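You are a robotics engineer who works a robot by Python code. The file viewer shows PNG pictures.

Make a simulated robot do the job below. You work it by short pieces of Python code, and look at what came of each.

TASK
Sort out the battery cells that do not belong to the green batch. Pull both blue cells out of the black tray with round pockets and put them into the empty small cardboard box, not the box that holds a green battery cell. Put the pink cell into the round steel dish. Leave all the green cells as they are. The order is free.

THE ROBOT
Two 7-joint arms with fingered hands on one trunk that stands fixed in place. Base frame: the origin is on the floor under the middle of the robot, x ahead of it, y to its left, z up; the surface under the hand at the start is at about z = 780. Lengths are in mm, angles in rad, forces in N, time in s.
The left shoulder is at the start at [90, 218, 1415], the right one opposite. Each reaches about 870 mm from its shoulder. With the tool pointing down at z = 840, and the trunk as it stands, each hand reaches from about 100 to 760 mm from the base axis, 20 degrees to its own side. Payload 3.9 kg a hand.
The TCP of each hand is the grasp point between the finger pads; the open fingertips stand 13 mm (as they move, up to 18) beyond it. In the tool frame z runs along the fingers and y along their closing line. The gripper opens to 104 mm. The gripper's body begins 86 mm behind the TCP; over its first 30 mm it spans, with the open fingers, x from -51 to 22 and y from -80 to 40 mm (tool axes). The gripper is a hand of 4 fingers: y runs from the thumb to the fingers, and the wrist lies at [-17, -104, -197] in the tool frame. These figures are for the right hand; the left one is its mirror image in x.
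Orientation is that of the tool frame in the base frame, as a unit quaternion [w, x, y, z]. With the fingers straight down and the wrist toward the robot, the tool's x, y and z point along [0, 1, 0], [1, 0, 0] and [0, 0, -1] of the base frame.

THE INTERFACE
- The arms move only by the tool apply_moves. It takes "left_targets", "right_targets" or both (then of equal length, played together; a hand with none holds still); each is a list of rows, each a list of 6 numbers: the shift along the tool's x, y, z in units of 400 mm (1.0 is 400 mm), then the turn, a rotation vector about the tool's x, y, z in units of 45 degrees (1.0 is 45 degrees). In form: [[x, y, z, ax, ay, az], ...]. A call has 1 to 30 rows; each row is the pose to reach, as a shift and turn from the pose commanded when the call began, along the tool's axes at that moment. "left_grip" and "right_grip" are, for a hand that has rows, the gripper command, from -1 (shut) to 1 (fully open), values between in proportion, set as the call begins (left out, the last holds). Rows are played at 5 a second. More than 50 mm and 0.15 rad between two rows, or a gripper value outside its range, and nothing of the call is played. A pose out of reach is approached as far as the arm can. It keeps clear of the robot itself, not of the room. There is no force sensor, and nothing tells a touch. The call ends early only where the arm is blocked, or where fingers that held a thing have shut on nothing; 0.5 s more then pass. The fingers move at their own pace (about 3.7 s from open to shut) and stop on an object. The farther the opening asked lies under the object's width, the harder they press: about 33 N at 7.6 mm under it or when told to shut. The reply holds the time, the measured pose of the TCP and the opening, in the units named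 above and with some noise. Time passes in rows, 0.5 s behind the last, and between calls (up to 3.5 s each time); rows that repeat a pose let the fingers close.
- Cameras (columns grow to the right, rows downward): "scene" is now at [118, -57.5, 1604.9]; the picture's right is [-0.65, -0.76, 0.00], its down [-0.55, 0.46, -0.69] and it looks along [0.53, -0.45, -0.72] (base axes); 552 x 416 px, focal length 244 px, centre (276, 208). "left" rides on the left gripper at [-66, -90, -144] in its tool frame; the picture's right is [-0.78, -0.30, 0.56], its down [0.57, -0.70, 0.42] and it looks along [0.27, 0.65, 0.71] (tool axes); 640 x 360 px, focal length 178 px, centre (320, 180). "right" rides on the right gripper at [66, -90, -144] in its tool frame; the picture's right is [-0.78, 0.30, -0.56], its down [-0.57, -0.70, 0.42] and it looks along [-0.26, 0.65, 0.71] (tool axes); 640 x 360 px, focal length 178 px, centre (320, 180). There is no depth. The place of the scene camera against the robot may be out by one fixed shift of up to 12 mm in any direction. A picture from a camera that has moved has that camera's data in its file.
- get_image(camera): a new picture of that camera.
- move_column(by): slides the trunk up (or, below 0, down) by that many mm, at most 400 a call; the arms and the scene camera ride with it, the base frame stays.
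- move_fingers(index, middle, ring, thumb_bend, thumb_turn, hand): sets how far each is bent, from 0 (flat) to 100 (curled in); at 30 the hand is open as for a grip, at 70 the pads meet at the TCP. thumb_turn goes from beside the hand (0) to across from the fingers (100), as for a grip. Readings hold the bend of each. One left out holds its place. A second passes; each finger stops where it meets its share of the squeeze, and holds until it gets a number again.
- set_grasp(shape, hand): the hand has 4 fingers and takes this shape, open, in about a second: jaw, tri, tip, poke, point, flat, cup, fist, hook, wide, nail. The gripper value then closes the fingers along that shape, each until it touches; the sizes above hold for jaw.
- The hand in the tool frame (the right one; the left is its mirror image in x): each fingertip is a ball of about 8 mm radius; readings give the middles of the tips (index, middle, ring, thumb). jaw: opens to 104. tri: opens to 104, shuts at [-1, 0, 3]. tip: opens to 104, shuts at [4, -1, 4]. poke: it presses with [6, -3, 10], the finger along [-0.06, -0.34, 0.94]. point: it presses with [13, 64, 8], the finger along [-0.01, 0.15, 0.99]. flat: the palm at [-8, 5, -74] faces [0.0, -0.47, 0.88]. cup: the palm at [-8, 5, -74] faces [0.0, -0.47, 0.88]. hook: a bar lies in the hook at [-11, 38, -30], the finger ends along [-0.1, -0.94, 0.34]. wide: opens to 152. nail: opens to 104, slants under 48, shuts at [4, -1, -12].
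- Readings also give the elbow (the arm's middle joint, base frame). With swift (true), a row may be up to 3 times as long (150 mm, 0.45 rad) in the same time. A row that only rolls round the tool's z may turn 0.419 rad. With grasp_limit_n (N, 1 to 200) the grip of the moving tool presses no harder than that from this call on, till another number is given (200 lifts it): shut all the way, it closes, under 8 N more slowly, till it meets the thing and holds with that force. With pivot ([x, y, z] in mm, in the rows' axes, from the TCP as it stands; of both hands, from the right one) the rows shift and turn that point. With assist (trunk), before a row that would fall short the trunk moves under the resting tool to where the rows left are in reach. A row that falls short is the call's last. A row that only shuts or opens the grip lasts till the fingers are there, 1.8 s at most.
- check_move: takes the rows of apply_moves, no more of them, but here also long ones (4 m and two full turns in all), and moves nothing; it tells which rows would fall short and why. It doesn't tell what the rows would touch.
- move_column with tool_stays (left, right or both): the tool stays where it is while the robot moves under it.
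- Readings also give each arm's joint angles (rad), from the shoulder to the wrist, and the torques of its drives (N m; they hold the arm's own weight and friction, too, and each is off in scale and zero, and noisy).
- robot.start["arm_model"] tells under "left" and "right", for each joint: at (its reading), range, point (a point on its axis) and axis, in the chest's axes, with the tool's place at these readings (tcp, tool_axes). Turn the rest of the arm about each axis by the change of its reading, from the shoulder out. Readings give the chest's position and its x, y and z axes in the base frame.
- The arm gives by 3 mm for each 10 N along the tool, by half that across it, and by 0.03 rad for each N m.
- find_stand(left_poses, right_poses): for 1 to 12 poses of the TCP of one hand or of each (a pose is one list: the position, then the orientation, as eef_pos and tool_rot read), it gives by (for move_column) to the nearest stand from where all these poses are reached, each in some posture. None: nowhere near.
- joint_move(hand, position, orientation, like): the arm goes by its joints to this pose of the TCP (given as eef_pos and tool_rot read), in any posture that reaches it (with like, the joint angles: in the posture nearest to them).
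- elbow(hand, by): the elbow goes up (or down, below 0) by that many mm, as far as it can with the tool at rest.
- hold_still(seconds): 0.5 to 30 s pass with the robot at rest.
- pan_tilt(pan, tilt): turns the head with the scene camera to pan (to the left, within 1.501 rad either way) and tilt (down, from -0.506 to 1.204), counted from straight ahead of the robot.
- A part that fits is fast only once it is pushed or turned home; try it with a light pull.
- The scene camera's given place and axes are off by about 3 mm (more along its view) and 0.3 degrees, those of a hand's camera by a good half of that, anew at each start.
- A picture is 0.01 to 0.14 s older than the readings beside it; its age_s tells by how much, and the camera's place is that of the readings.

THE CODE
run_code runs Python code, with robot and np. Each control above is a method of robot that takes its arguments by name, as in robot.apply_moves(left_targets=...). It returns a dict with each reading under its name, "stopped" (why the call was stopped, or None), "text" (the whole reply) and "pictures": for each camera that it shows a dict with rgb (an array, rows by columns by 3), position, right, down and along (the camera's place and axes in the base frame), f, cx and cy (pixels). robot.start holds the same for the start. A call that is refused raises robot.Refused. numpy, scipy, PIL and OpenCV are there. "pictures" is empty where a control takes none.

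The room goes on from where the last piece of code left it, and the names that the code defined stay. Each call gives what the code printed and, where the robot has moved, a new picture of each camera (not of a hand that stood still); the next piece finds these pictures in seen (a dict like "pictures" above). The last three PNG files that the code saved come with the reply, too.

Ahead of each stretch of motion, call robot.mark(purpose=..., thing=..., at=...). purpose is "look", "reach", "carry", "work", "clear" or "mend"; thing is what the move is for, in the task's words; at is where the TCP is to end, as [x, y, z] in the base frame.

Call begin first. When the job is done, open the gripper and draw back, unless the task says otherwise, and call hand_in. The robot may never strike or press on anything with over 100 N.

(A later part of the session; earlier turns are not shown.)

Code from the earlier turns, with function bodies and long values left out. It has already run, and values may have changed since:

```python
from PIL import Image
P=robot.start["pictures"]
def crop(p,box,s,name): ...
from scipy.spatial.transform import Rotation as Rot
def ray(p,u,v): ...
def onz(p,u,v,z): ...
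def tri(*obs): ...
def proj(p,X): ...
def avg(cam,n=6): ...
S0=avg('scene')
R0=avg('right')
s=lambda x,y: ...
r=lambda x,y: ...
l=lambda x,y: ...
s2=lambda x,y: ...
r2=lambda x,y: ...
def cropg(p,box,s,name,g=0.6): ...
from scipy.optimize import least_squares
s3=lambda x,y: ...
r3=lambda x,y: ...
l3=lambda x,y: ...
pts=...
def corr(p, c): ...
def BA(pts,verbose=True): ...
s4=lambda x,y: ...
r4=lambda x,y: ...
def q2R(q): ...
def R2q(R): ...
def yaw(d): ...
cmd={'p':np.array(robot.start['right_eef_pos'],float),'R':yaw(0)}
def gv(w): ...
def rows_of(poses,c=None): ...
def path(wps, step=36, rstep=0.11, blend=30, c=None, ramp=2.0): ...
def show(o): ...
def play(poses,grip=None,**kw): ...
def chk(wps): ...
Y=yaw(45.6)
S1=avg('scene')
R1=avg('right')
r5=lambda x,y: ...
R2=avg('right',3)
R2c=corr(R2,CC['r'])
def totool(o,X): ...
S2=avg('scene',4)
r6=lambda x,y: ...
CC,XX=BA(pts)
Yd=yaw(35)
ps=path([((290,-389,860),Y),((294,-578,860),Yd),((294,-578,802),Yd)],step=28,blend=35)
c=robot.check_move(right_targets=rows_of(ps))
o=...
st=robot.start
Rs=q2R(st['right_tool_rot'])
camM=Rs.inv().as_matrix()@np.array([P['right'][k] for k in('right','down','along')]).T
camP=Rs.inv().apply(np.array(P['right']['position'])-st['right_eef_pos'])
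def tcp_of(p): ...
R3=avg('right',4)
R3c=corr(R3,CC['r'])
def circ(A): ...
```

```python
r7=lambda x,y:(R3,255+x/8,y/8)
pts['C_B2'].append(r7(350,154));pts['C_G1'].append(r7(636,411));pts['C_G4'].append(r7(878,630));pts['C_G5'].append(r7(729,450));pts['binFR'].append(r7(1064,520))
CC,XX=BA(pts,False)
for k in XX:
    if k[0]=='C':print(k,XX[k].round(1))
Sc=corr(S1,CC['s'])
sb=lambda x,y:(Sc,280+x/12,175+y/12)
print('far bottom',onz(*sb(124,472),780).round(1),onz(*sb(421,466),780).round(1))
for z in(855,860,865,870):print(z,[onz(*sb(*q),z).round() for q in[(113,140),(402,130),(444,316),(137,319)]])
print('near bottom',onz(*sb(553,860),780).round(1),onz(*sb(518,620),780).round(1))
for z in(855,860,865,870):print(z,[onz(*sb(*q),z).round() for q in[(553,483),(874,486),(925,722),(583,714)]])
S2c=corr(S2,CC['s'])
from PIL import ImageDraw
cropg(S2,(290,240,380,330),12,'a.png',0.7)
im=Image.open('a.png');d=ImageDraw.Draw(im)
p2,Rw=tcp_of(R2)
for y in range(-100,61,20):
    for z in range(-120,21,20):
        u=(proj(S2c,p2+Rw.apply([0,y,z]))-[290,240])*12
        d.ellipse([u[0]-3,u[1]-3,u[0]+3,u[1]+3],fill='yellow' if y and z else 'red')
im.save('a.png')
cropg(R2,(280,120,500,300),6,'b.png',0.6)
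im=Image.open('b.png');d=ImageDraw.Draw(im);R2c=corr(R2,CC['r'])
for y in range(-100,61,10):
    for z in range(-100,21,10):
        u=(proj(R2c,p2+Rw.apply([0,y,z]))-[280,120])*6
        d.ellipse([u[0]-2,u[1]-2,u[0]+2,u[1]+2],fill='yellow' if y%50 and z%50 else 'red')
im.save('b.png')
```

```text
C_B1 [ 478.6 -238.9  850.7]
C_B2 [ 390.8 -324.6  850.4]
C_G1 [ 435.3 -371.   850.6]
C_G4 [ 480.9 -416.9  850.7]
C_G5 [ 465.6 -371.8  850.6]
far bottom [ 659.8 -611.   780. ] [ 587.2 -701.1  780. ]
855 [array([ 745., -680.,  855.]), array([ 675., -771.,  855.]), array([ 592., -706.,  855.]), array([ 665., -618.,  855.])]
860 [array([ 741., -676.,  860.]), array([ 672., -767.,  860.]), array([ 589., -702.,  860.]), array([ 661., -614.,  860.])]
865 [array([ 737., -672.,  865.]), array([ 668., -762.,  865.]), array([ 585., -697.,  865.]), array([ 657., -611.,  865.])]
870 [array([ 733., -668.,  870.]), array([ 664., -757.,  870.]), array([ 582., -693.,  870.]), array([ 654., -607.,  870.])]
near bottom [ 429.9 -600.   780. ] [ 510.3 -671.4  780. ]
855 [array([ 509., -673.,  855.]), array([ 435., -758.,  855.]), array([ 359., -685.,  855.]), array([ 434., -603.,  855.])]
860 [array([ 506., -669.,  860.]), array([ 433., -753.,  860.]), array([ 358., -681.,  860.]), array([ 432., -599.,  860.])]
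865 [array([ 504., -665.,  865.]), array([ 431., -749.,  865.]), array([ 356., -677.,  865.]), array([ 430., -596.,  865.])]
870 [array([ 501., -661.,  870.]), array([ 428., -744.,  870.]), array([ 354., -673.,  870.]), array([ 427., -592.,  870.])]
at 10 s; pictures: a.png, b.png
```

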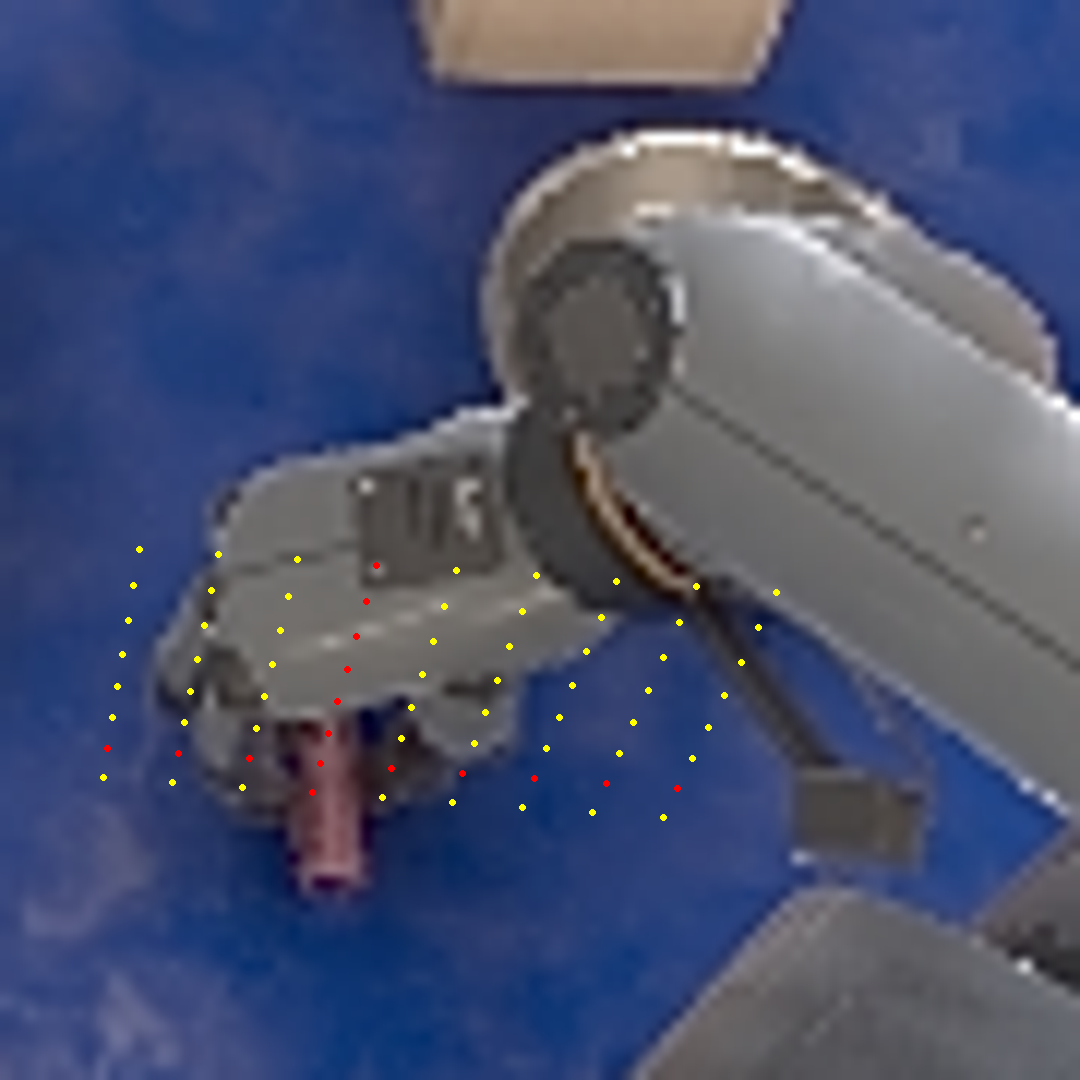

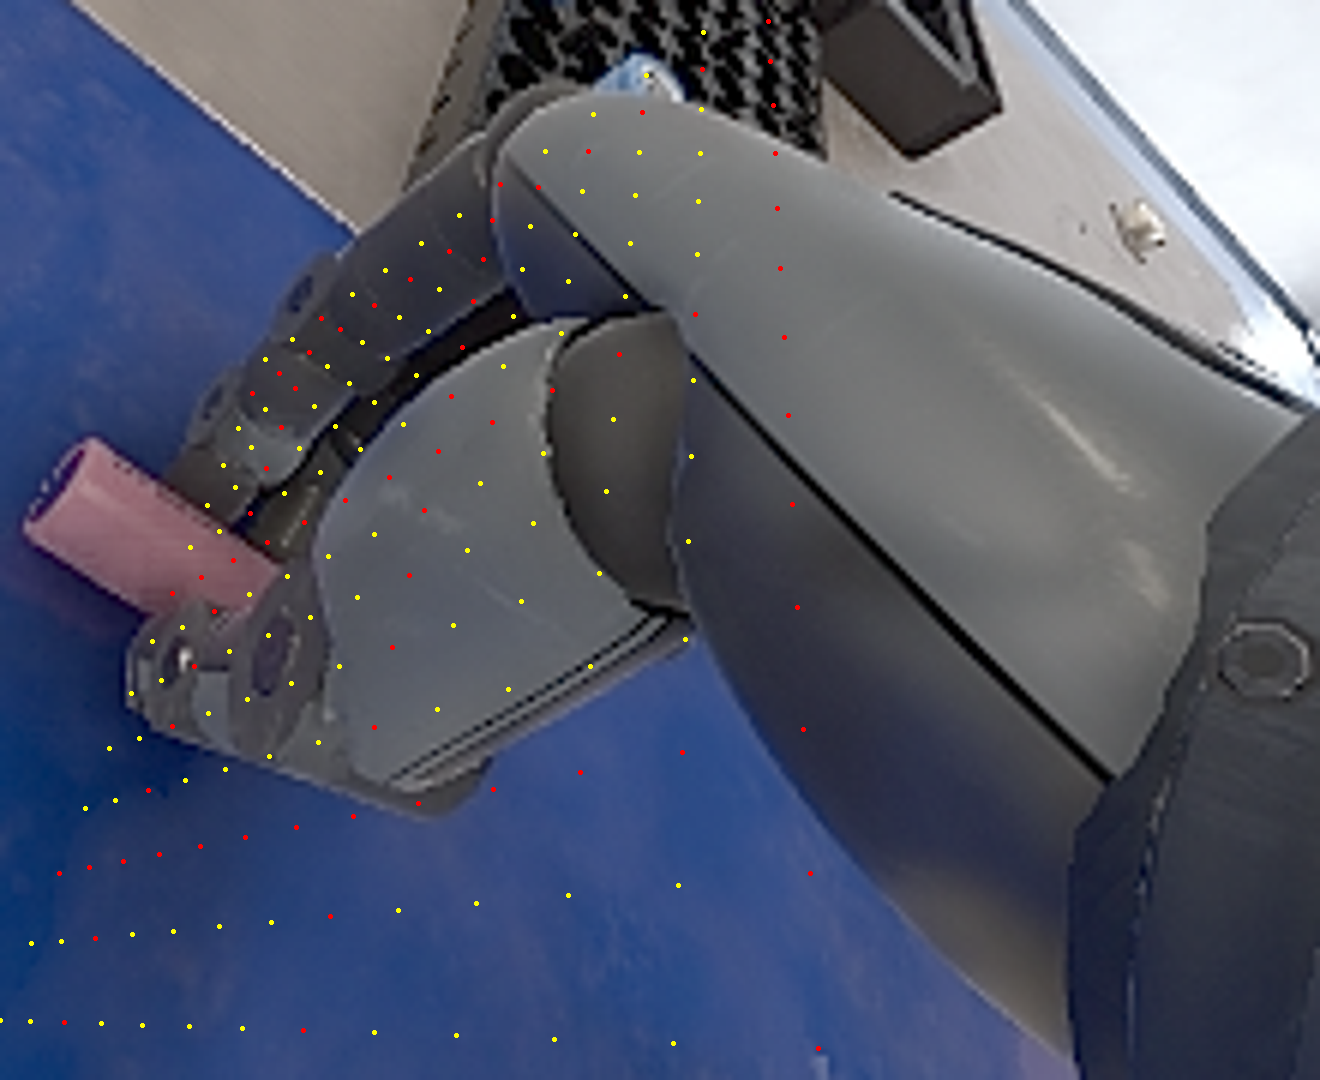

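```python
AM=robot.start['arm_model']['right']
rng=np.array(AM['range'])
def fk(q,chest=np.array([0,0,1400.])):
    Rr=np.eye(3);t=np.zeros(3);J=[]
    for a,pt,ax,qi in zip(AM['at'],AM['point'],AM['axis'],q):
        pt=np.array(pt);J.append(Rr@pt+t+chest)
        Ri=Rot.from_rotvec(np.array(ax)/np.linalg.norm(ax)*(qi-a)).as_matrix()
        t=t+Rr@(pt-Ri@pt);Rr=Rr@Ri
    return Rr@np.array(AM['tcp'])+t+chest,Rot.from_matrix(Rr@np.array(AM['tool_axes']).T),J
print(fk(o['right_joint angles'])[0],o['right_eef_pos'])
def ik(p,R,dz,q0):
    ch=np.array([0,0,1400.+dz]);q0=np.clip(q0,rng[:,0]+.06,rng[:,1]-.06)
    def f(q):
        a,b,_=fk(q,ch);return np.r_[a-p,(R.inv()*b).as_rotvec()*300,(q-q0)*0.5]
    s_=least_squares(f,q0,bounds=(rng[:,0]+.05,rng[:,1]-.05),max_nfev=60)
    return s_.x,np.linalg.norm(s_.fun[:6]),fk(s_.x,ch)[2][3]
def ori(y,t): return yaw(y)*Rot.from_euler('x',-t,degrees=True)
print(ori(0,15).apply([0,0,1]))
q0=np.array(o['right_joint angles'])
np.set_printoptions(precision=2,linewidth=200)
for t in(8,14,20):
  for dz in(-200,-260,-320):
    print('tilt',t,'dz',dz)
    for nm,p,y in(('box',(672,-697,846),-38),('B2',(391,-325,846),45),('B2up',(391,-325,940),45),('B1',(479,-239,846),30)):
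        q,e,el=ik(np.array(p),ori(y,t),dz,q0);print('   ',nm,q,round(e,1),el.round())
```

```text
[ 297.4677 -580.4351  804.8764] [296.8, -579.4, 807.2]
[ 0.2588  0.     -0.9659]
tilt 8 dz -200
    box [ 0.99  0.94 -1.44  0.36  1.57 -0.42  0.48] 6.6 [ 298. -403. 1127.]
    B2 [-0.48  0.64  0.26  2.29  1.23 -1.2  -0.7 ] 0.0 [ -39. -396.  991.]
    B2up [-0.46  0.77  0.44  2.43  1.39 -1.3  -0.51] 0.0 [ -27. -429. 1017.]
    B1 [-0.2   0.4  -0.07  2.23  0.61 -1.2  -0.26] 0.0 [  36. -333.  933.]
tilt 8 dz -260
    box [ 0.84  0.89 -0.3   0.49  0.66 -0.73  0.34] 0.0 [ 286. -411. 1057.]
    B2 [-0.47  0.72  0.37  2.39  1.32 -1.27 -0.58] 0.0 [ -33. -416.  947.]
    B2up [-0.46  0.92  0.59  2.46  1.56 -1.31 -0.39] 0.0 [ -17. -458.  991.]
    B1 [-0.14  0.47 -0.02  2.34  0.67 -1.33 -0.15] 0.0 [  57. -353.  881.]
tilt 8 dz -320
    box [ 0.83  0.9  -0.06  0.64  0.5  -0.91  0.3 ] 0.0 [ 282. -417. 1001.]
    B2 [-0.45  0.81  0.5   2.45  1.45 -1.33 -0.46] 0.0 [ -21. -438.  905.]
    B2up [-0.36  0.98  0.73  2.46  1.69 -1.42 -0.29] 0.0 [   8. -473.  944.]
    B1 [-0.04  0.52  0.05  2.41  0.75 -1.48 -0.06] 0.0 [  88. -368.  829.]
tilt 14 dz -200
    box [ 0.82  0.76 -0.1   0.33  0.43 -0.48  0.32] 0.0 [ 295. -388. 1094.]
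    B2 [-0.52  0.63  0.3   2.27  1.35 -1.12 -0.8 ] 0.0 [ -51. -392.  995.]
    B2up [-0.51  0.73  0.48  2.41  1.47 -1.23 -0.6 ] 0.0 [ -42. -419. 1014.]
    B1 [-0.26  0.28 -0.01  2.24  0.64 -1.14 -0.41] 0.0 [  20. -302.  925.]
tilt 14 dz -260
    box [ 0.66  0.88 -0.15  0.71  0.47 -0.7   0.47] 0.0 [ 256. -421. 1023.]
    B2 [-0.52  0.69  0.41  2.37  1.42 -1.19 -0.68] 0.0 [ -48. -408.  947.]
    B2up [-0.47  0.81  0.62  2.46  1.59 -1.3  -0.48] 0.0 [ -28. -439.  970.]
    B1 [-0.21  0.39  0.02  2.36  0.69 -1.24 -0.25] 0.0 [  36. -334.  874.]
tilt 14 dz -320
    box [ 0.67  0.9  -0.03  0.83  0.44 -0.85  0.41] 0.0 [ 254. -428.  972.]
    B2 [-0.49  0.76  0.54  2.44  1.52 -1.26 -0.55] 0.0 [ -37. -427.  900.]
    B2up [-0.48  0.97  0.78  2.46  1.76 -1.28 -0.37] 0.0 [ -18. -469.  951.]
    B1 [-0.12  0.48  0.08  2.44  0.76 -1.36 -0.12] 0.0 [  64. -358.  823.]
tilt 20 dz -200
    box [ 0.69  0.65  0.31  0.52  0.07 -0.45  0.31] 0.0 [ 277. -379. 1056.]
    B2 [-0.56  0.62  0.33  2.23  1.49 -1.06 -0.92] 0.0 [ -61. -390.  998.]
    B2up [-0.55  0.69  0.51  2.39  1.57 -1.16 -0.71] 0.0 [ -56. -410. 1013.]
    B1 [-0.32  0.27  0.02  2.25  0.73 -1.02 -0.49] 0.0 [   2. -299.  928.]
tilt 20 dz -260
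    box [ 0.59  0.73  0.17  0.79  0.19 -0.65  0.4 ] 0.0 [ 251. -401.  990.]
    B2 [-0.56  0.66  0.44  2.35  1.53 -1.12 -0.78] 0.0 [ -60. -402.  948.]
    B2up [-0.51  0.75  0.65  2.45  1.66 -1.23 -0.57] 0.0 [ -43. -427.  963.]
    B1 [-0.27  0.36  0.05  2.37  0.74 -1.12 -0.33] 0.0 [  15. -325.  873.]
tilt 20 dz -320
    box [ 0.6   0.78  0.19  0.92  0.23 -0.8   0.38] 0.0 [ 249. -412.  940.]
    B2 [-0.54  0.71  0.57  2.42  1.6  -1.19 -0.65] 0.0 [ -51. -417.  897.]
    B2up [-0.51  0.9   0.8   2.46  1.81 -1.22 -0.46] 0.0 [ -33. -457.  938.]
    B1 [-0.18  0.39  0.11  2.46  0.77 -1.28 -0.22] 0.0 [  43. -336.  814.]
at 10 s; pictures: none, as the robot has not moved
```

```python
TILT=9
for nm,p,y in(('boxA',(683,-672,846),-38),('boxB',(656,-708,846),-38),('boxAup',(683,-672,940),-38),('B2',(391,-325,846),48),('B2up',(391,-325,925),48),('B1',(479,-239,846),40),('B1up',(479,-239,925),40)):
    q,e,el=ik(np.array(p),ori(y,TILT),-250,q0);print('   ',nm,q,round(e,1),el.round())
print(robot.find_stand(right_poses=[list(p)+R2q(ori(y,TILT)) for p,y in(((683,-672,846),-38),((656,-708,846),-38),((683,-672,940),-38),((391,-325,846),48),((391,-325,925),48),((479,-239,846),40),((479,-239,925),40))])['text'])
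robot.mark(purpose="clear",thing="pink cell",at=[294,-578,880])
pr=np.array([294,-578,807.5])
o=play([(pr,Yd)]*3,grip=gv(40))
robot.mark(purpose="reach",thing="blue cell",at=[391,-325,846])
G2=ori(48,TILT)
o=play(path([((294,-578,880),Yd),((330,-480,893),ori(40,3)),((391,-325,890),G2)],step=30,blend=35))
```

```text
boxA [ 0.77  0.79 -0.05  0.59  0.39 -0.77  0.38] 0.0 [ 285. -398. 1041.]
    boxB [ 0.75  0.85 -0.04  0.57  0.5  -0.75  0.28] 0.0 [ 274. -413. 1047.]
    boxAup [ 0.79  0.89 -0.04  0.79  0.44 -1.    0.38] 0.0 [ 276. -418. 1060.]
    B2 [-0.48  0.74  0.36  2.35  1.38 -1.24 -0.66] 0.0 [ -33. -420.  961.]
    B2up [-0.44  0.85  0.54  2.43  1.54 -1.33 -0.51] 0.0 [ -18. -446.  985.]
    B1 [-0.12  0.48  0.03  2.28  0.86 -1.34 -0.36] 0.0 [  62. -358.  893.]
    B1up [-0.02  0.64  0.1   2.38  1.   -1.43 -0.17] 0.0 [  93. -398.  919.]
by: None
t 11.2 stopped None
  right_eef_pos [295.6, -580.0, 806.7]
  right_tool_rot [0.001, 0.462, 0.887, 0.0]
  right_width 36.6
  right_bend [55.0, 57.0, 98.0, 60.0, 100.0]
  right_fingertips [[9.8, 27.9, 4.4], [-11.1, 23.8, 4.0], [-29.4, -6.6, -58.9], [-0.1, -30.2, 2.6]]
  right_joint angles [-0.243, 0.724, 0.279, 1.059, 1.557, -1.072, -1.587]
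  right_joint torques [2.08, 11.45, 4.6, 5.54, -0.05, 0.05, -0.01]
  right_elbow [29.9, -420.2, 1188.6]
  chest position [1.0, -0.5, 1401.7]
  cmd [ 294.  -578.   807.5] rot err [-0. -0.  0.]
t 14.3 stopped None
  right_eef_pos [391.1, -326.3, 890.8]
  right_tool_rot [0.028, 0.358, 0.93, 0.073]
  right_width 41.0
  right_bend [55.0, 55.0, 95.0, 54.0, 100.0]
  right_fingertips [[9.8, 27.9, 4.4], [-11.4, 28.1, 4.2], [-30.1, -6.8, -53.8], [-0.4, -28.8, 3.0]]
  right_joint angles [-0.401, 0.599, 0.021, 1.873, 1.276, -0.953, -1.072]
  right_joint torques [2.98, 5.87, 4.91, 8.93, -0.03, 0.37, 0.0]
  right_elbow [-18.3, -382.5, 1175.2]
  chest position [1.0, -0.5, 1401.8]
  cmd [ 391. -325.  890.] rot err [ 0. -0.  0.]
at 14 s; pictures: scene, right
```

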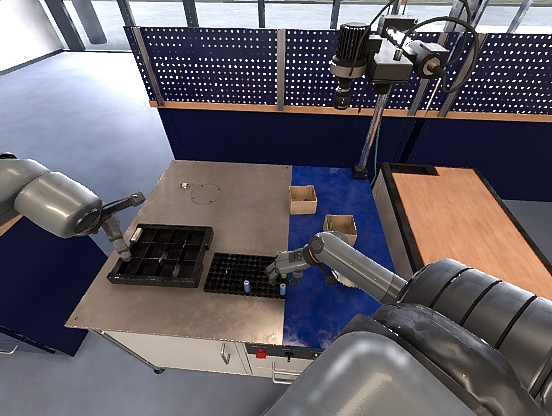

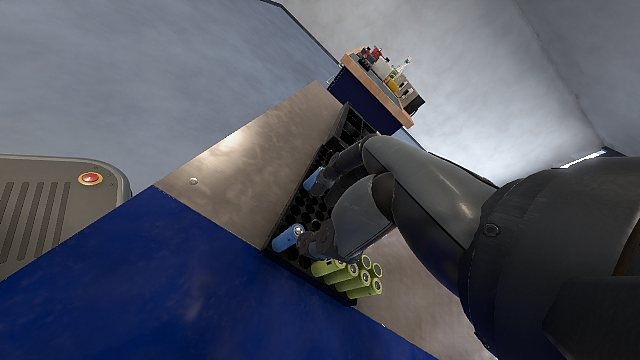

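```python
R4=avg('right',4);R4['cam']='r';cropg(R4,(250,150,400,310),7,'b.png',0.7)
def fs(L): return robot.find_stand(right_poses=[list(map(float,p))+R2q(ori(y,t)) for p,y,t in L])['text']
for t in(9,13,17):
    print(t,[fs([(p,y,t)]) for p,y in(((683,-672,846),-38),((656,-708,846),-38),((683,-672,940),-38))])
    for p,y in(((391,-325,846),48),((391,-325,925),48),((479,-239,846),40),((479,-239,925),40)):
        print('   ',p,y,fs([((683,-672,846),-38,t),(p,y,t)]))
```

```text
9 ['by: None', 'by: None', 'by: None']
    (391, -325, 846) 48 by: None
    (391, -325, 925) 48 by: None
    (479, -239, 846) 40 by: None
    (479, -239, 925) 40 by: None
13 ['by: None', 'by: None', 'by: None']
    (391, -325, 846) 48 by: None
    (391, -325, 925) 48 by: None
    (479, -239, 846) 40 by: None
    (479, -239, 925) 40 by: None
17 ['by: -400.0', 'by: -400.0', 'by: -300.0']
    (391, -325, 846) 48 by: -400.0
    (391, -325, 925) 48 by: -400.0
    (479, -239, 846) 40 by: -400.0
    (479, -239, 925) 40 by: -400.0
at 14 s; pictures: scene, b.png
```

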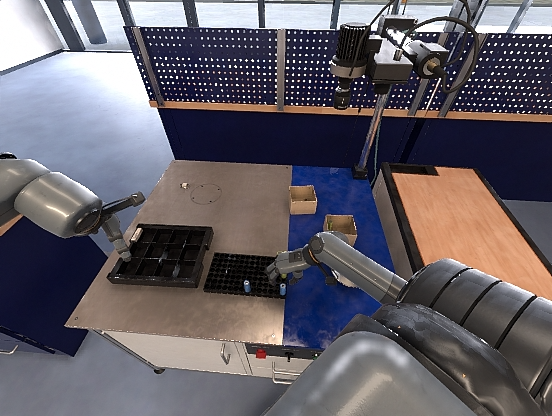

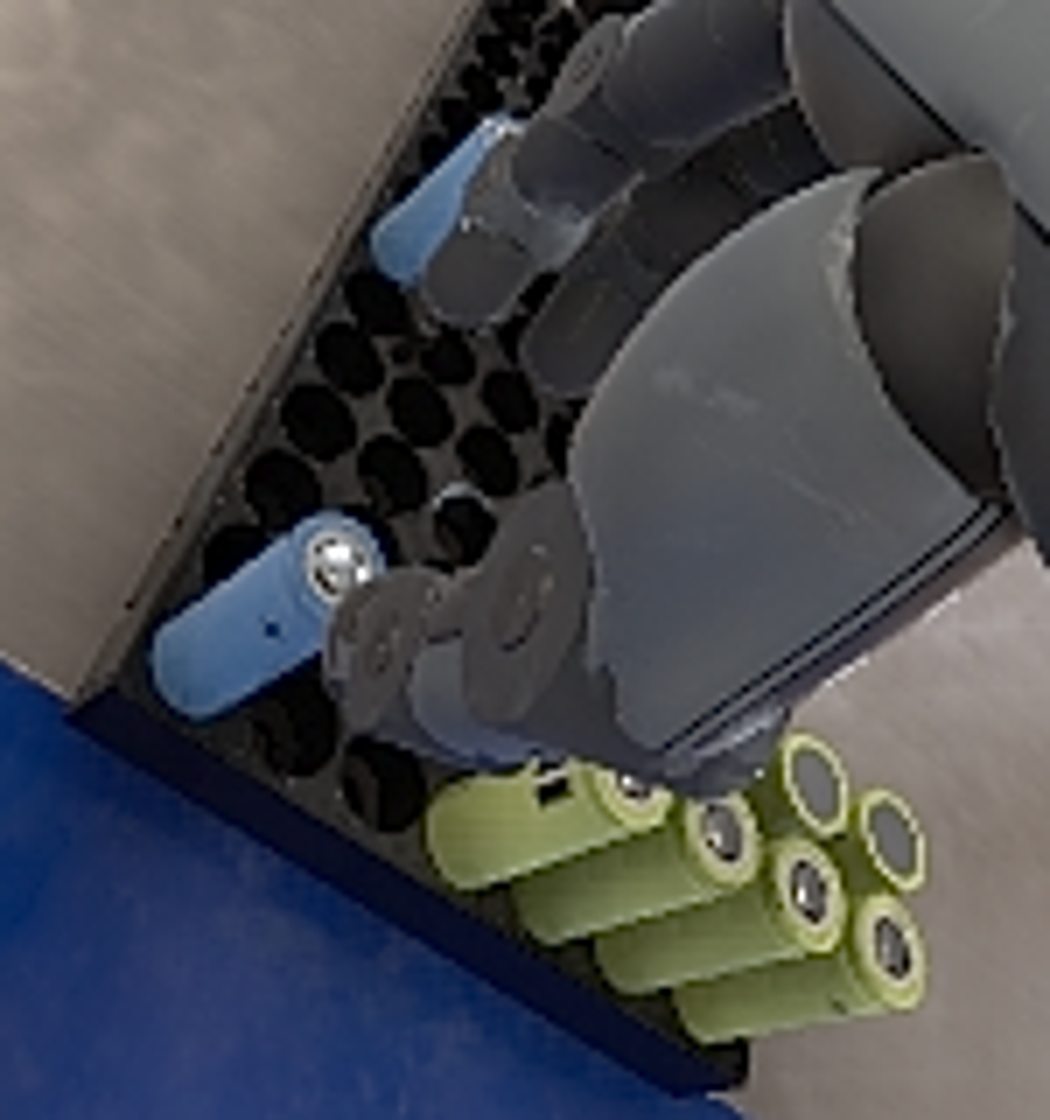

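```python
r8=lambda x,y:(R4,250+x/7,150+y/7)
pts['C_B2'].append(r8(339,565));pts['C_G4'].append(r8(892,950))
CC,XX=BA(pts,False)
for k in XX:
    if k[0]=='C':print(k,XX[k].round(1))
print(CC, onz(corr(R4,CC['r']),250+339/7,150+565/7,XX['C_B2'][2]), tcp_of(R4)[0])
for t,dz in((9,250),(9,280),(12,250)):
    u=np.array([0,0,dz]);print(t,dz)
    L=[((391,-325,890),48),((391,-325,846),48),((391,-325,925),48),((540,-500,940),5),((683,-672,940),-38),((683,-672,846),-38),((683,-672,900),-38),((479,-239,890),40),((479,-239,846),40),((479,-239,925),40),((656,-708,940),-38),((656,-708,846),-38)]
    print(robot.check_move(right_targets=rows_of([(np.array(p)+u,ori(y,t)) for p,y in L]))['text'].split('\n')[0])
```

```text
C_B1 [ 478.8 -240.2  849.8]
C_B2 [ 391.1 -326.   849.4]
C_G1 [ 435.8 -372.3  849.6]
C_G4 [ 480.7 -418.5  849.8]
C_G5 [ 466.1 -373.1  849.5]
{'s': array([ 6.57, -4.8 , -3.8 ,  0.01, -0.  ,  0.  ]), 'r': array([-0.65,  3.2 ,  1.47,  0.  , -0.  ,  0.  ]), 'l': array([-0.9 , -1.29,  1.63, -0.  , -0.  , -0.  ])} [ 390.79 -326.33  849.37] [ 389.05 -323.45  891.78]
9 250
every row is in reach
9 280
every row is in reach
12 250
every row is in reach
at 14 s; pictures: scene
```

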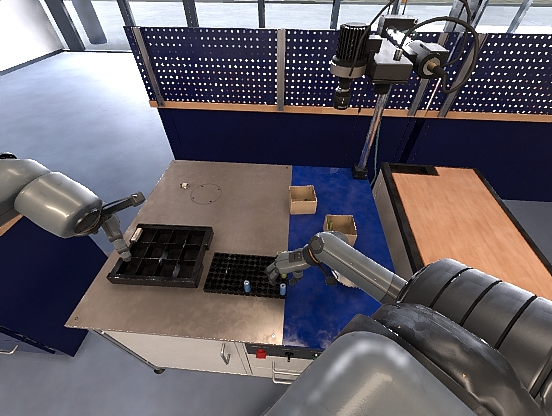

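```python
robot.mark(purpose="reach",thing="blue cell",at=[391,-326,845])
o=robot.move_column(by=-250,tool_stays="right");show(o);print(o['text'])
```

```text
t 18.4 stopped None
  right_eef_pos [391.1, -326.9, 892.1]
  right_tool_rot [0.028, 0.358, 0.93, 0.073]
  right_width 41.0
  right_bend [55.0, 55.0, 95.0, 54.0, 100.0]
  right_fingertips [[9.8, 27.9, 4.4], [-11.4, 28.1, 4.2], [-30.1, -6.8, -53.8], [-0.4, -28.8, 3.0]]
  right_joint angles [-0.468, 0.806, 0.461, 2.402, 1.47, -1.285, -0.571]
  right_joint torques [3.0, 7.03, 5.59, 5.66, -0.3, 0.86, 0.0]
  right_elbow [-25.3, -435.5, 974.2]
  chest position [0.8, 0.0, 1151.6]
  cmd [ 391. -325.  890.] rot err [ 0. -0.  0.]
time: 18.4
left_eef_pos: [606.3, -6.6, 916.7]
left_tool_rot: [0.0, 0.707, 0.707, 0.0]
left_width: 103.7
left_shape: jaw
left_bend: [30.0, 30.0, 30.0, 30.0, 98.0]
left_fingertips: [[-12.4, 58.8, 2.3], [11.1, 60.2, 4.1], [34.4, 59.2, -0.5], [-0.1, -59.7, 0.7]]
left_joint angles: [1.325, 0.714, -1.162, 1.555, -2.25, 1.311, -1.99]
left_joint torques: [14.43, 3.68, 6.9, 1.32, -0.03, -0.42, 0.13]
left_elbow: [358.1, 322.1, 1139.7]
right_eef_pos: [391.1, -326.9, 892.1]
right_tool_rot: [0.028, 0.358, 0.93, 0.073]
right_width: 41.0
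right_shape: tri
right_bend: [55.0, 55.0, 95.0, 54.0, 100.0]
right_fingertips: [[9.8, 27.9, 4.4], [-11.4, 28.1, 4.2], [-30.1, -6.8, -53.8], [-0.4, -28.8, 3.0]]
right_joint angles: [-0.468, 0.806, 0.461, 2.402, 1.47, -1.285, -0.571]
right_joint torques: [3.0, 7.03, 5.59, 5.66, -0.3, 0.86, 0.0]
right_elbow: [-25.3, -435.5, 974.2]
trunk travel left (down, up): [-603.0, 337.0]
chest position: [0.8, 0.0, 1151.6]
chest axes: [[1.0, 0.0, -0.0002], [0.0, 1.0, 0.0001], [0.0002, -0.0001, 1.0]]
head pan, tilt: [-0.702, 0.803]
at 18 s; pictures: scene, left
```

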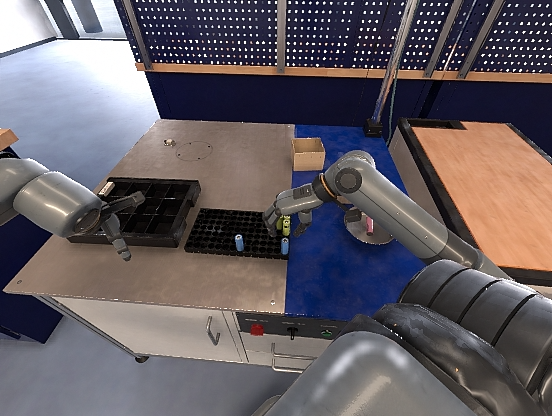

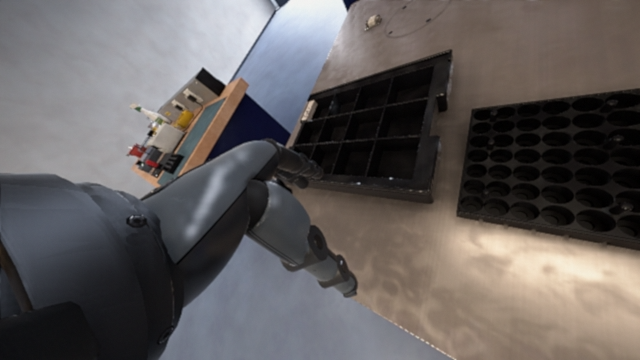

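```python
S5=avg('scene',4);S5['cam']='s';R5=avg('right',4);R5['cam']='r'
print(tcp_of(R5)[0],S5['position'])
cropg(R5,(250,150,400,310),7,'b.png',0.7)
cropg(S5,(225,125,405,265),7,'a.png',0.8)
cropg(S5,(285,130,335,180),20,'c.png',0.8)
```

```text
[ 390.04 -324.63  891.72] [ 118.   -57.5 1355.4]
at 18 s; pictures: b.png, a.png, c.png
```

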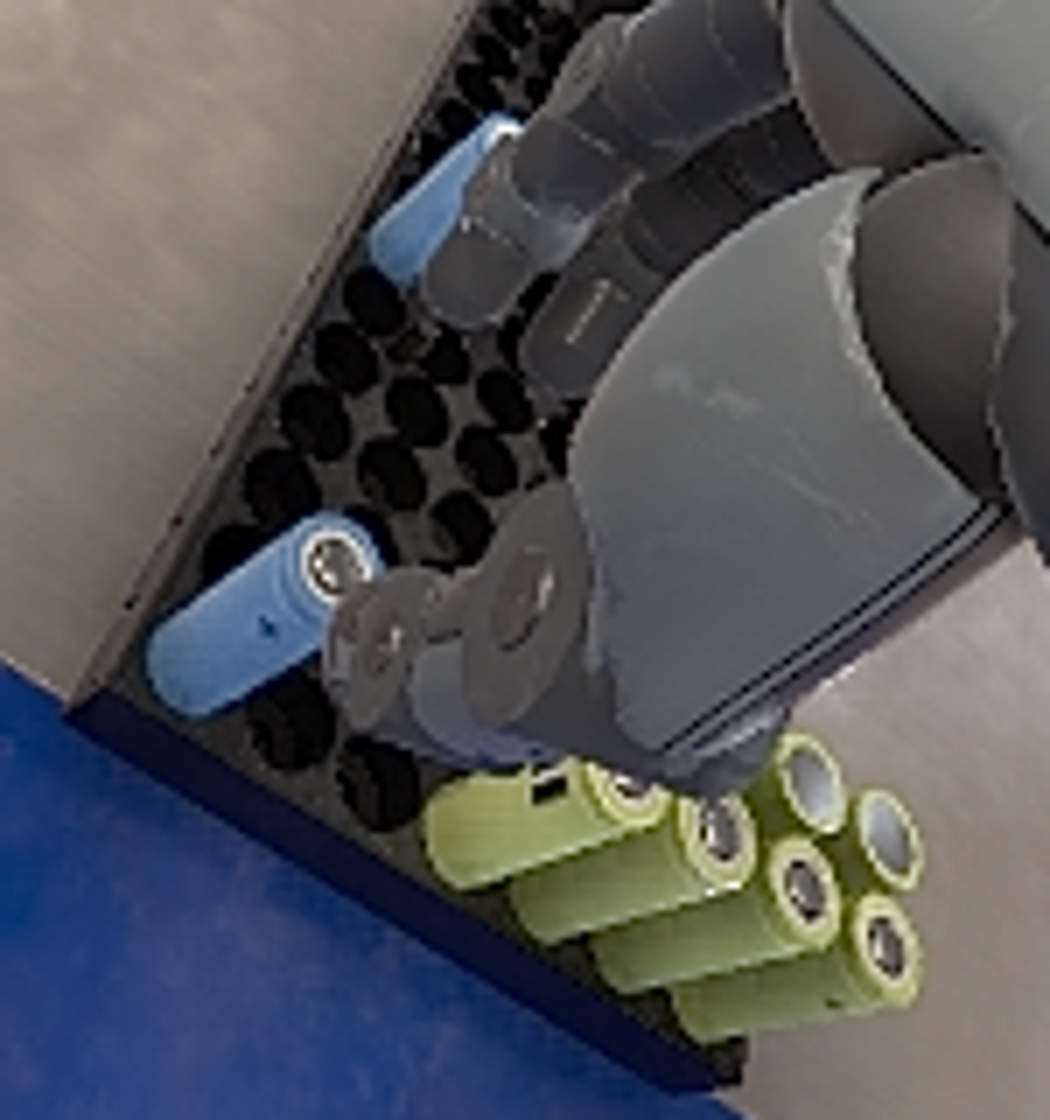

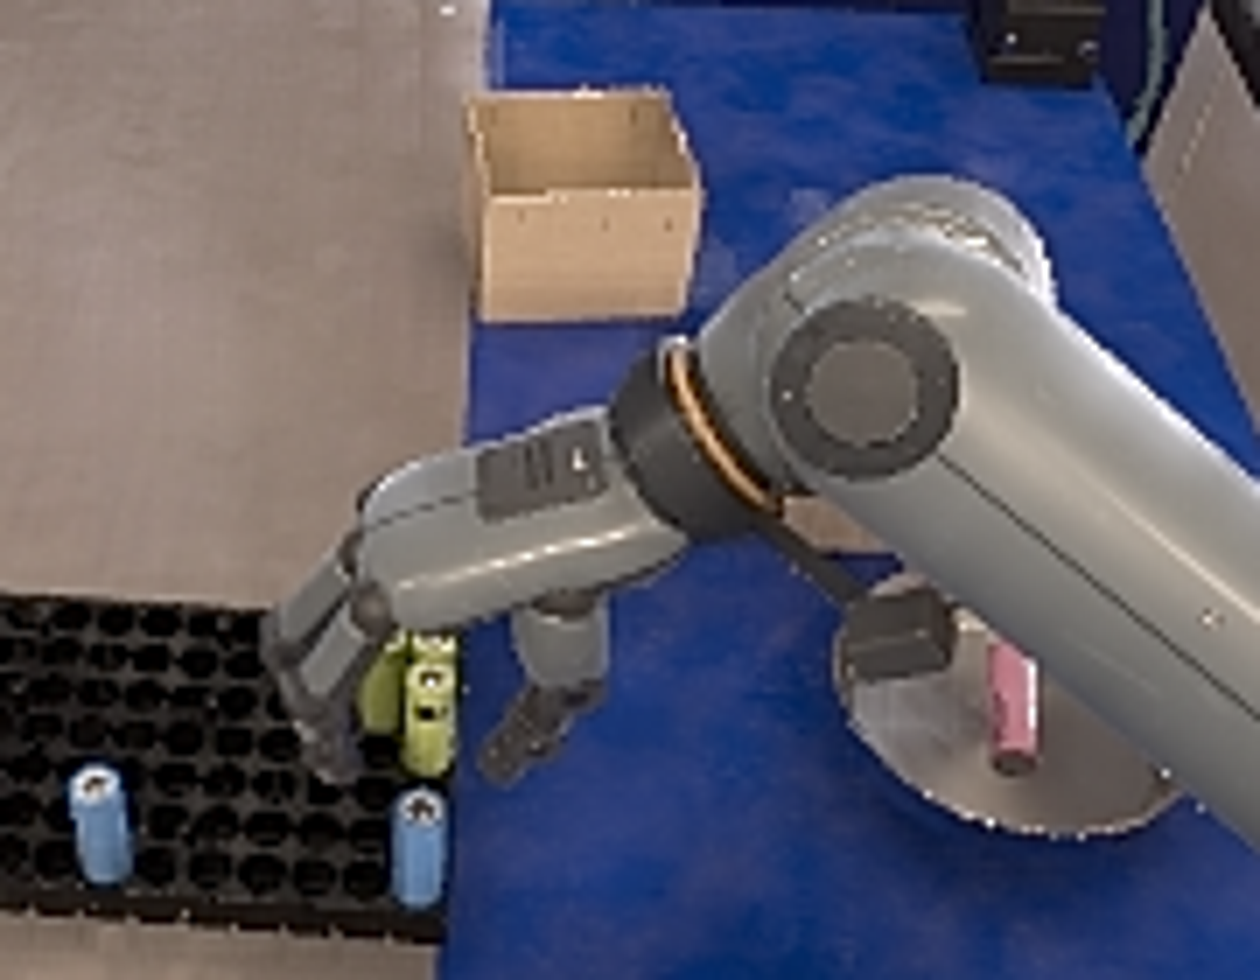

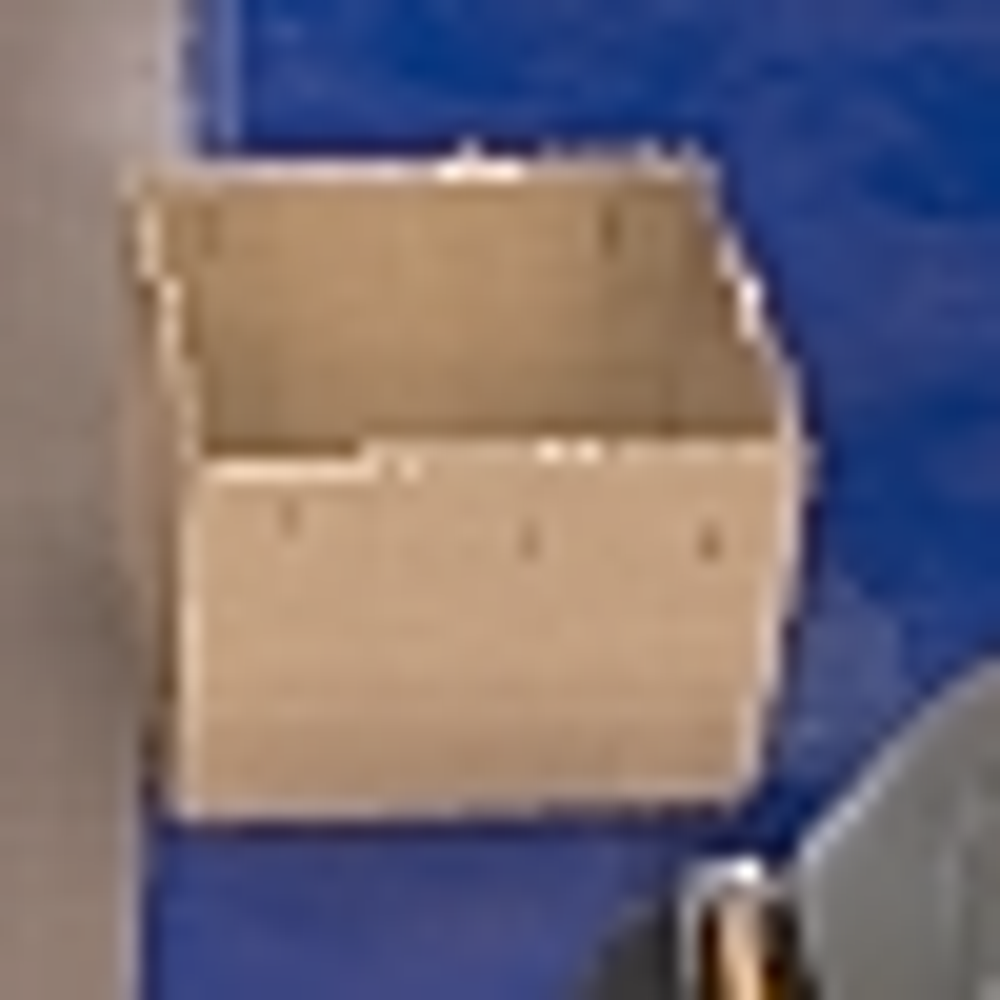

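```python
s9=lambda x,y:(S5,225+x/7,125+y/7)
s10=lambda x,y:(S5,285+x/20,130+y/20)
s11=lambda x,y:(S1,280+x/12,175+y/12)
pts['C_B1'].append(s9(95,784));pts['C_B2'].append(s9(421,806));pts['C_G1'].append(s9(431,679))
pts['C_B2'].append((R5,250+336/7,150+565/7))
pts['X_FL']=[s11(113,141),s10(135,180)];pts['X_FR']=[s11(402,130),s10(708,163)]
pts['X_NR']=[s11(444,314),s10(803,445)];pts['X_NL']=[s11(137,319),s10(193,466)]
pts['X_bL']=[s11(123,473),s10(178,822)];pts['X_bR']=[s11(421,466),s10(748,805)]
CC,XX=BA(pts)
S5c=corr(S5,CC['s']);p5,Rw5=tcp_of(R5)
def ontoolx(p,u,v,x,pp,Rw):
    o_,d=ray(p,u,v);o_=Rw.inv().apply(o_-pp);d=Rw.inv().apply(d);return (o_+d*(x-o_[0])/d[0]).round(1)
for q in[(500,785),(497,762),(545,757),(575,720),(604,697),(607,640)]: print('thumb',ontoolx(S5c,*s9(*q)[1:],0,p5,Rw5))
for q in[(343,785),(343,760),(305,745),(280,690),(265,640)]: print('finger',ontoolx(S5c,*s9(*q)[1:],9,p5,Rw5),ontoolx(S5c,*s9(*q)[1:],-11,p5,Rw5))
```

```text
rms 0.6887501137128522
[[ 4.0219 -3.3673 -3.8292  0.0076  0.0023  0.0006]
 [-0.6809  3.2574  1.8772  0.0011 -0.0011  0.0033]
 [-0.7006 -1.4462  1.7568 -0.0013  0.0004 -0.001 ]]
[779.9404 849.3185 789.2814] [1.8639 1.5927 2.5752]
T_sc1 [1107.1 -397.3  780. ] [2.7 1.7 2. ]
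T_sc2 [1027.2 -448.8  780. ] [2.4 1.7 2. ]
T_sc3 [ 975.6 -372.   780. ] [2.2 1.5 2. ]
T_sc4 [1052.6 -318.7  780.1] [2.5 1.6 2. ]
T_corner [1436.3 -379.4  779.8] [4.3 2.2 2. ]
T_screw [ 310.8 -217.5  779.7] [0.6 1.  1.8]
T_near [ 272.7 -222.5  780.1] [0.6 1.  1.8]
trayNL [ 578.5 -122.3  801.5] [1.1 1.1 2.3]
trayFL [ 688.3 -231.2  802. ] [1.4 1.1 2.4]
binFR [ 789.7 -281.3  825.2] [1.3 1.1 1.8]
binx1 [ 732.4 -108.2  822.7] [1.7 1.2 2.6]
binx2 [ 779.9 -153.   826.8] [1.9 1.2 2.6]
C_B1 [ 478.8 -240.5  849.6] [0.8 0.8 1.6]
C_B2 [ 391.2 -326.6  849.2] [0.7 0.7 1.6]
C_G1 [ 436.1 -372.5  849.2] [0.8 0.8 1.6]
C_G4 [ 481.  -418.7  849.4] [0.9 0.7 1.6]
C_G5 [ 466.3 -373.3  849.2] [0.9 0.9 1.6]
P_far [ 314.3 -412.5  789.3] [0.9 0.9 2.7]
P_near [ 267.7 -366.8  789.2] [0.7 0.8 2.5]
dish [ 292.4 -576.   784.7] [ 2.8  9.8 17.3]
X_FL [ 743.7 -678.5  857.1] [6.9 6.8 6.7]
X_FR [ 674.2 -770.5  857.2] [6.1 7.7 6.6]
X_NR [ 588.5 -701.5  862.3] [5.1 6.8 6.4]
X_NL [ 665.4 -619.8  854. ] [6.  6.1 6.6]
X_bL [ 660.3 -615.1  777.1] [6.6 6.7 8.2]
X_bR [ 587.5 -701.9  780.7] [5.7 7.6 8. ]
thumb [  0.  -32.6  19.7]
thumb [  0.  -28.6   6.8]
thumb [  0.  -44.7   0.7]
thumb [  0.  -50.  -21.2]
thumb [  0.  -56.7 -35. ]
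thumb [  0.  -50.2 -63. ]
finger [ 9.  24.8 19.2] [-11.   21.5  45. ]
finger [ 9.  26.9  5.2] [-11.   23.8  30.2]
finger [ 9.  41.1 -0.5] [-11.   38.7  24.3]
finger [  9.   53.3 -27.8] [-11.   51.6  -4.5]
finger [  9.   61.2 -51.5] [-11.   59.9 -29.4]
at 18 s; pictures: none, as the robot has not moved
```

```python
robot.mark(purpose="reach",thing="blue cell",at=[391,-326,843])
o=play(path([((391.4,-326,842),G2)],step=16))
o=play([(cmd['p'],cmd['R'])],grip=-1,grasp_limit_n=16)
R6=avg('right',3);R6['cam']='r';cropg(R6,(250,130,400,290),7,'b.png',0.7)
S6=avg('scene',3);cropg(S6,(235,175,335,275),10,'a.png',0.8)
print(tcp_of(R6)[0])
```

```text
t 19.9 stopped None
  right_eef_pos [390.9, -325.3, 842.6]
  right_tool_rot [0.028, 0.358, 0.93, 0.074]
  right_width 41.0
  right_bend [55.0, 55.0, 95.0, 54.0, 100.0]
  right_fingertips [[9.8, 27.9, 4.4], [-11.4, 28.1, 4.2], [-30.1, -6.8, -53.8], [-0.4, -28.8, 3.0]]
  right_joint angles [-0.49, 0.77, 0.353, 2.339, 1.396, -1.21, -0.661]
  right_joint torques [3.16, 6.53, 5.81, 7.21, -0.27, 0.75, 0.04]
  right_elbow [-33.3, -426.4, 964.4]
  chest position [0.7, 0.1, 1151.6]
  cmd [ 391.4 -326.   842. ] rot err [-0.001  0.001  0.002]
t 22.0 stopped None
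  right_eef_pos [390.6, -325.7, 842.5]
  right_tool_rot [0.028, 0.358, 0.93, 0.073]
  right_width 10.4
  right_bend [68.0, 66.0, 99.0, 66.0, 100.0]
  right_fingertips [[7.9, 10.5, 3.5], [-11.2, 13.6, 4.1], [-30.0, -6.7, -59.1], [-0.1, -14.1, 3.0]]
  right_joint angles [-0.49, 0.77, 0.353, 2.339, 1.396, -1.211, -0.66]
  right_joint torques [3.58, 7.18, 5.88, 7.78, -0.16, 1.04, 0.08]
  right_elbow [-33.3, -426.4, 964.4]
  chest position [0.7, 0.0, 1151.6]
  cmd [ 391.4 -326.   842. ] rot err [ 0.    -0.     0.002]
[ 388.7354 -325.1237  843.8518]
at 22 s; pictures: scene, right, b.png, a.png
```

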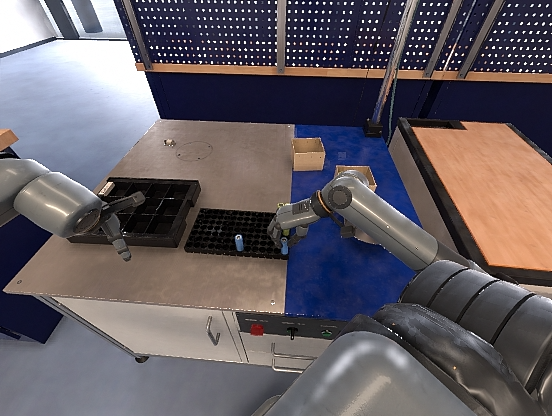

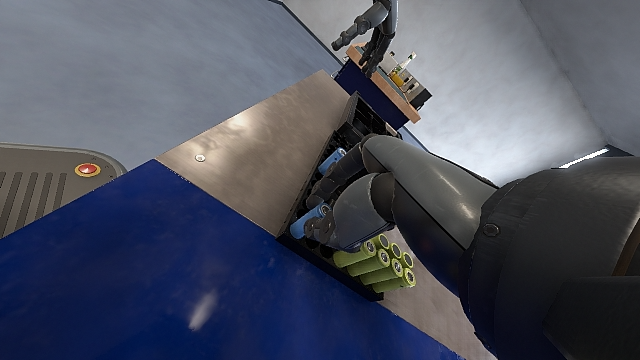

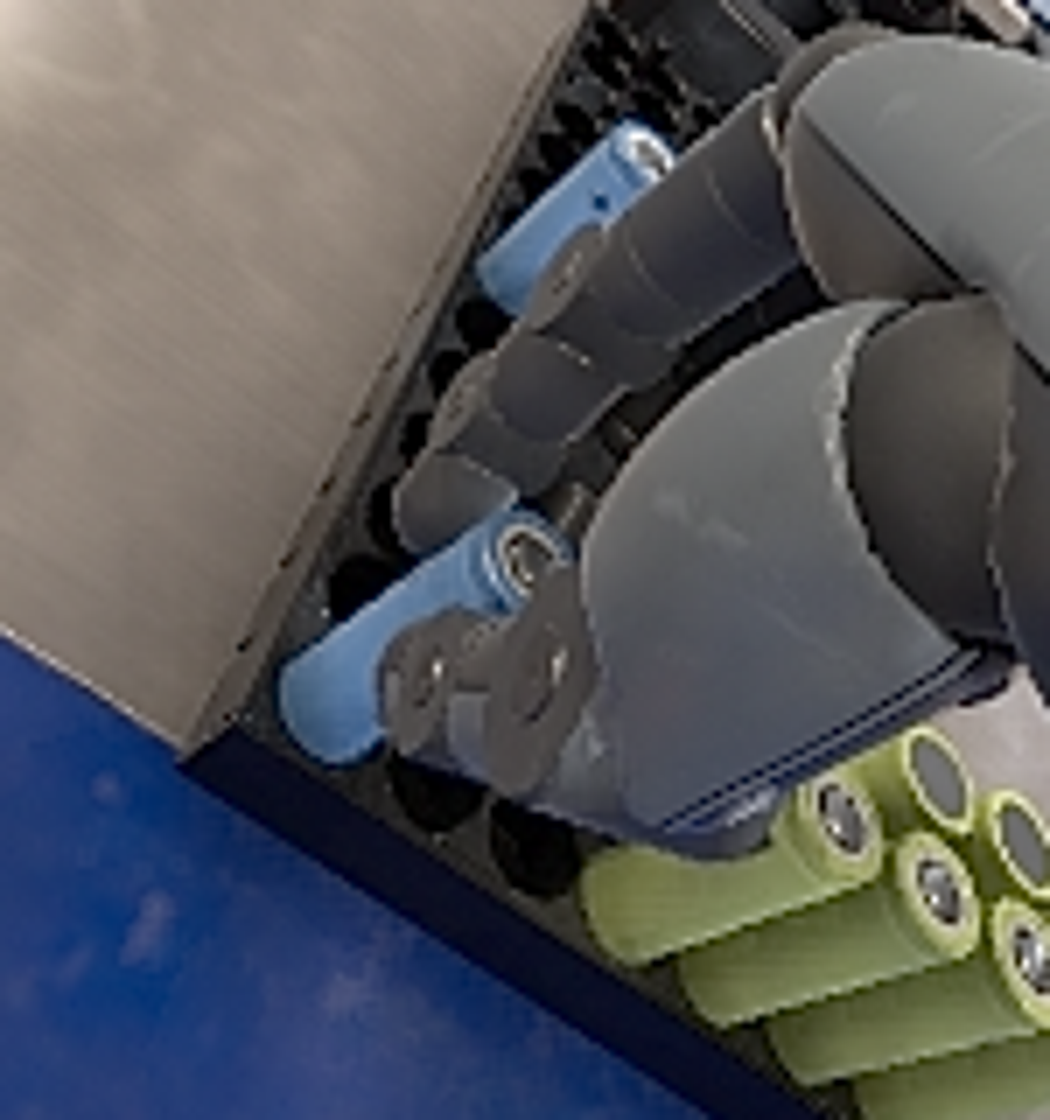

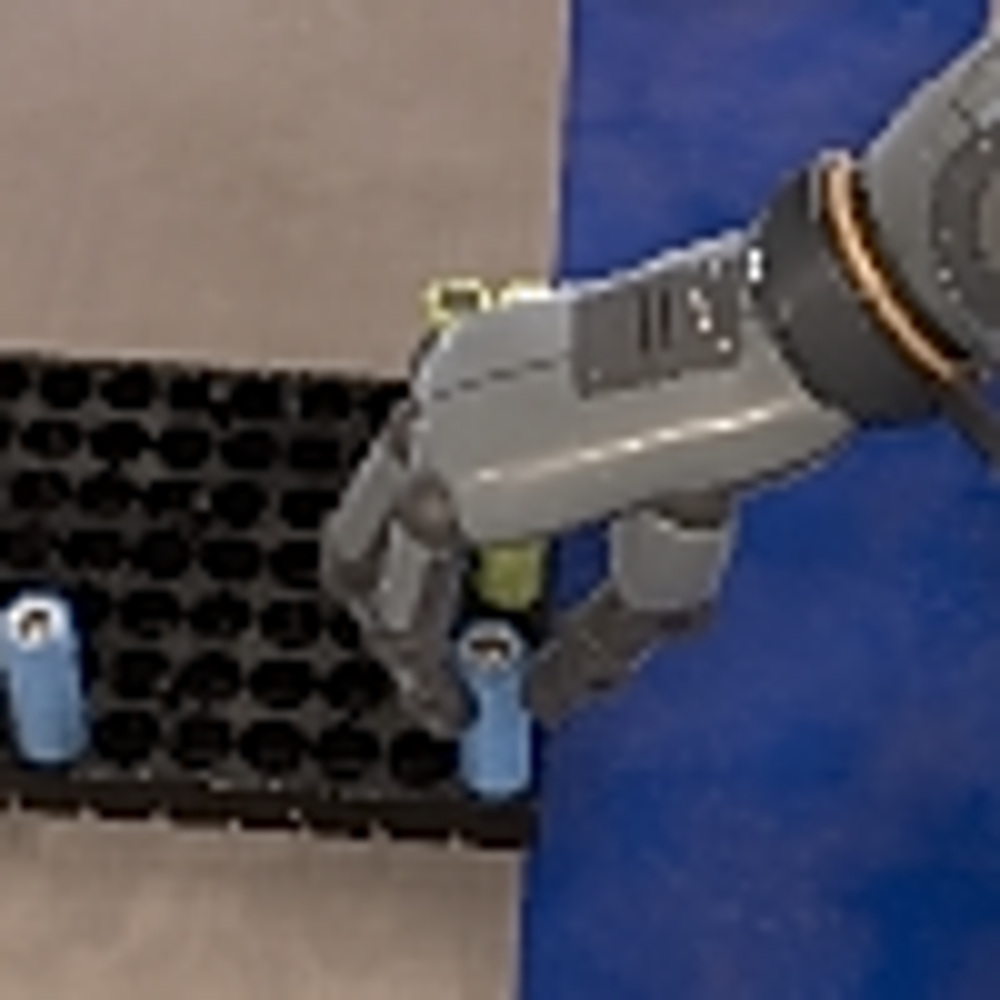

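```python
robot.mark(purpose="work",thing="blue cell",at=[391,-326,925])
o=play([((391.4,-326,z),G2) for z in(845,851,859,869,883,900,916,925)])
R7=avg('right',3);R7['cam']='r';cropg(R7,(250,130,400,310),6,'b.png',0.7)
S7=avg('scene',3);cropg(S7,(235,165,335,275),10,'a.png',0.8)
print(tcp_of(R7)[0])
```

```text
t 24.0 stopped None
  right_eef_pos [391.3, -327.6, 927.6]
  right_tool_rot [0.029, 0.358, 0.93, 0.073]
  right_width 8.6
  right_bend [67.0, 66.0, 100.0, 66.0, 100.0]
  right_fingertips [[7.9, 10.5, 3.5], [-11.8, 13.2, 3.9], [-30.0, -5.2, -63.9], [-0.1, -14.1, 3.0]]
  right_joint angles [-0.436, 0.841, 0.543, 2.426, 1.538, -1.342, -0.506]
  right_joint torques [3.58, 7.82, 5.8, 4.83, -0.21, 0.76, 0.04]
  right_elbow [-12.5, -444.3, 982.1]
  chest position [0.8, 0.1, 1151.6]
  cmd [ 391.4 -326.   925. ] rot err [-0.    -0.002  0.002]
[ 390.0532 -325.2356  926.7311]
at 24 s; pictures: scene, right, b.png, a.png
```

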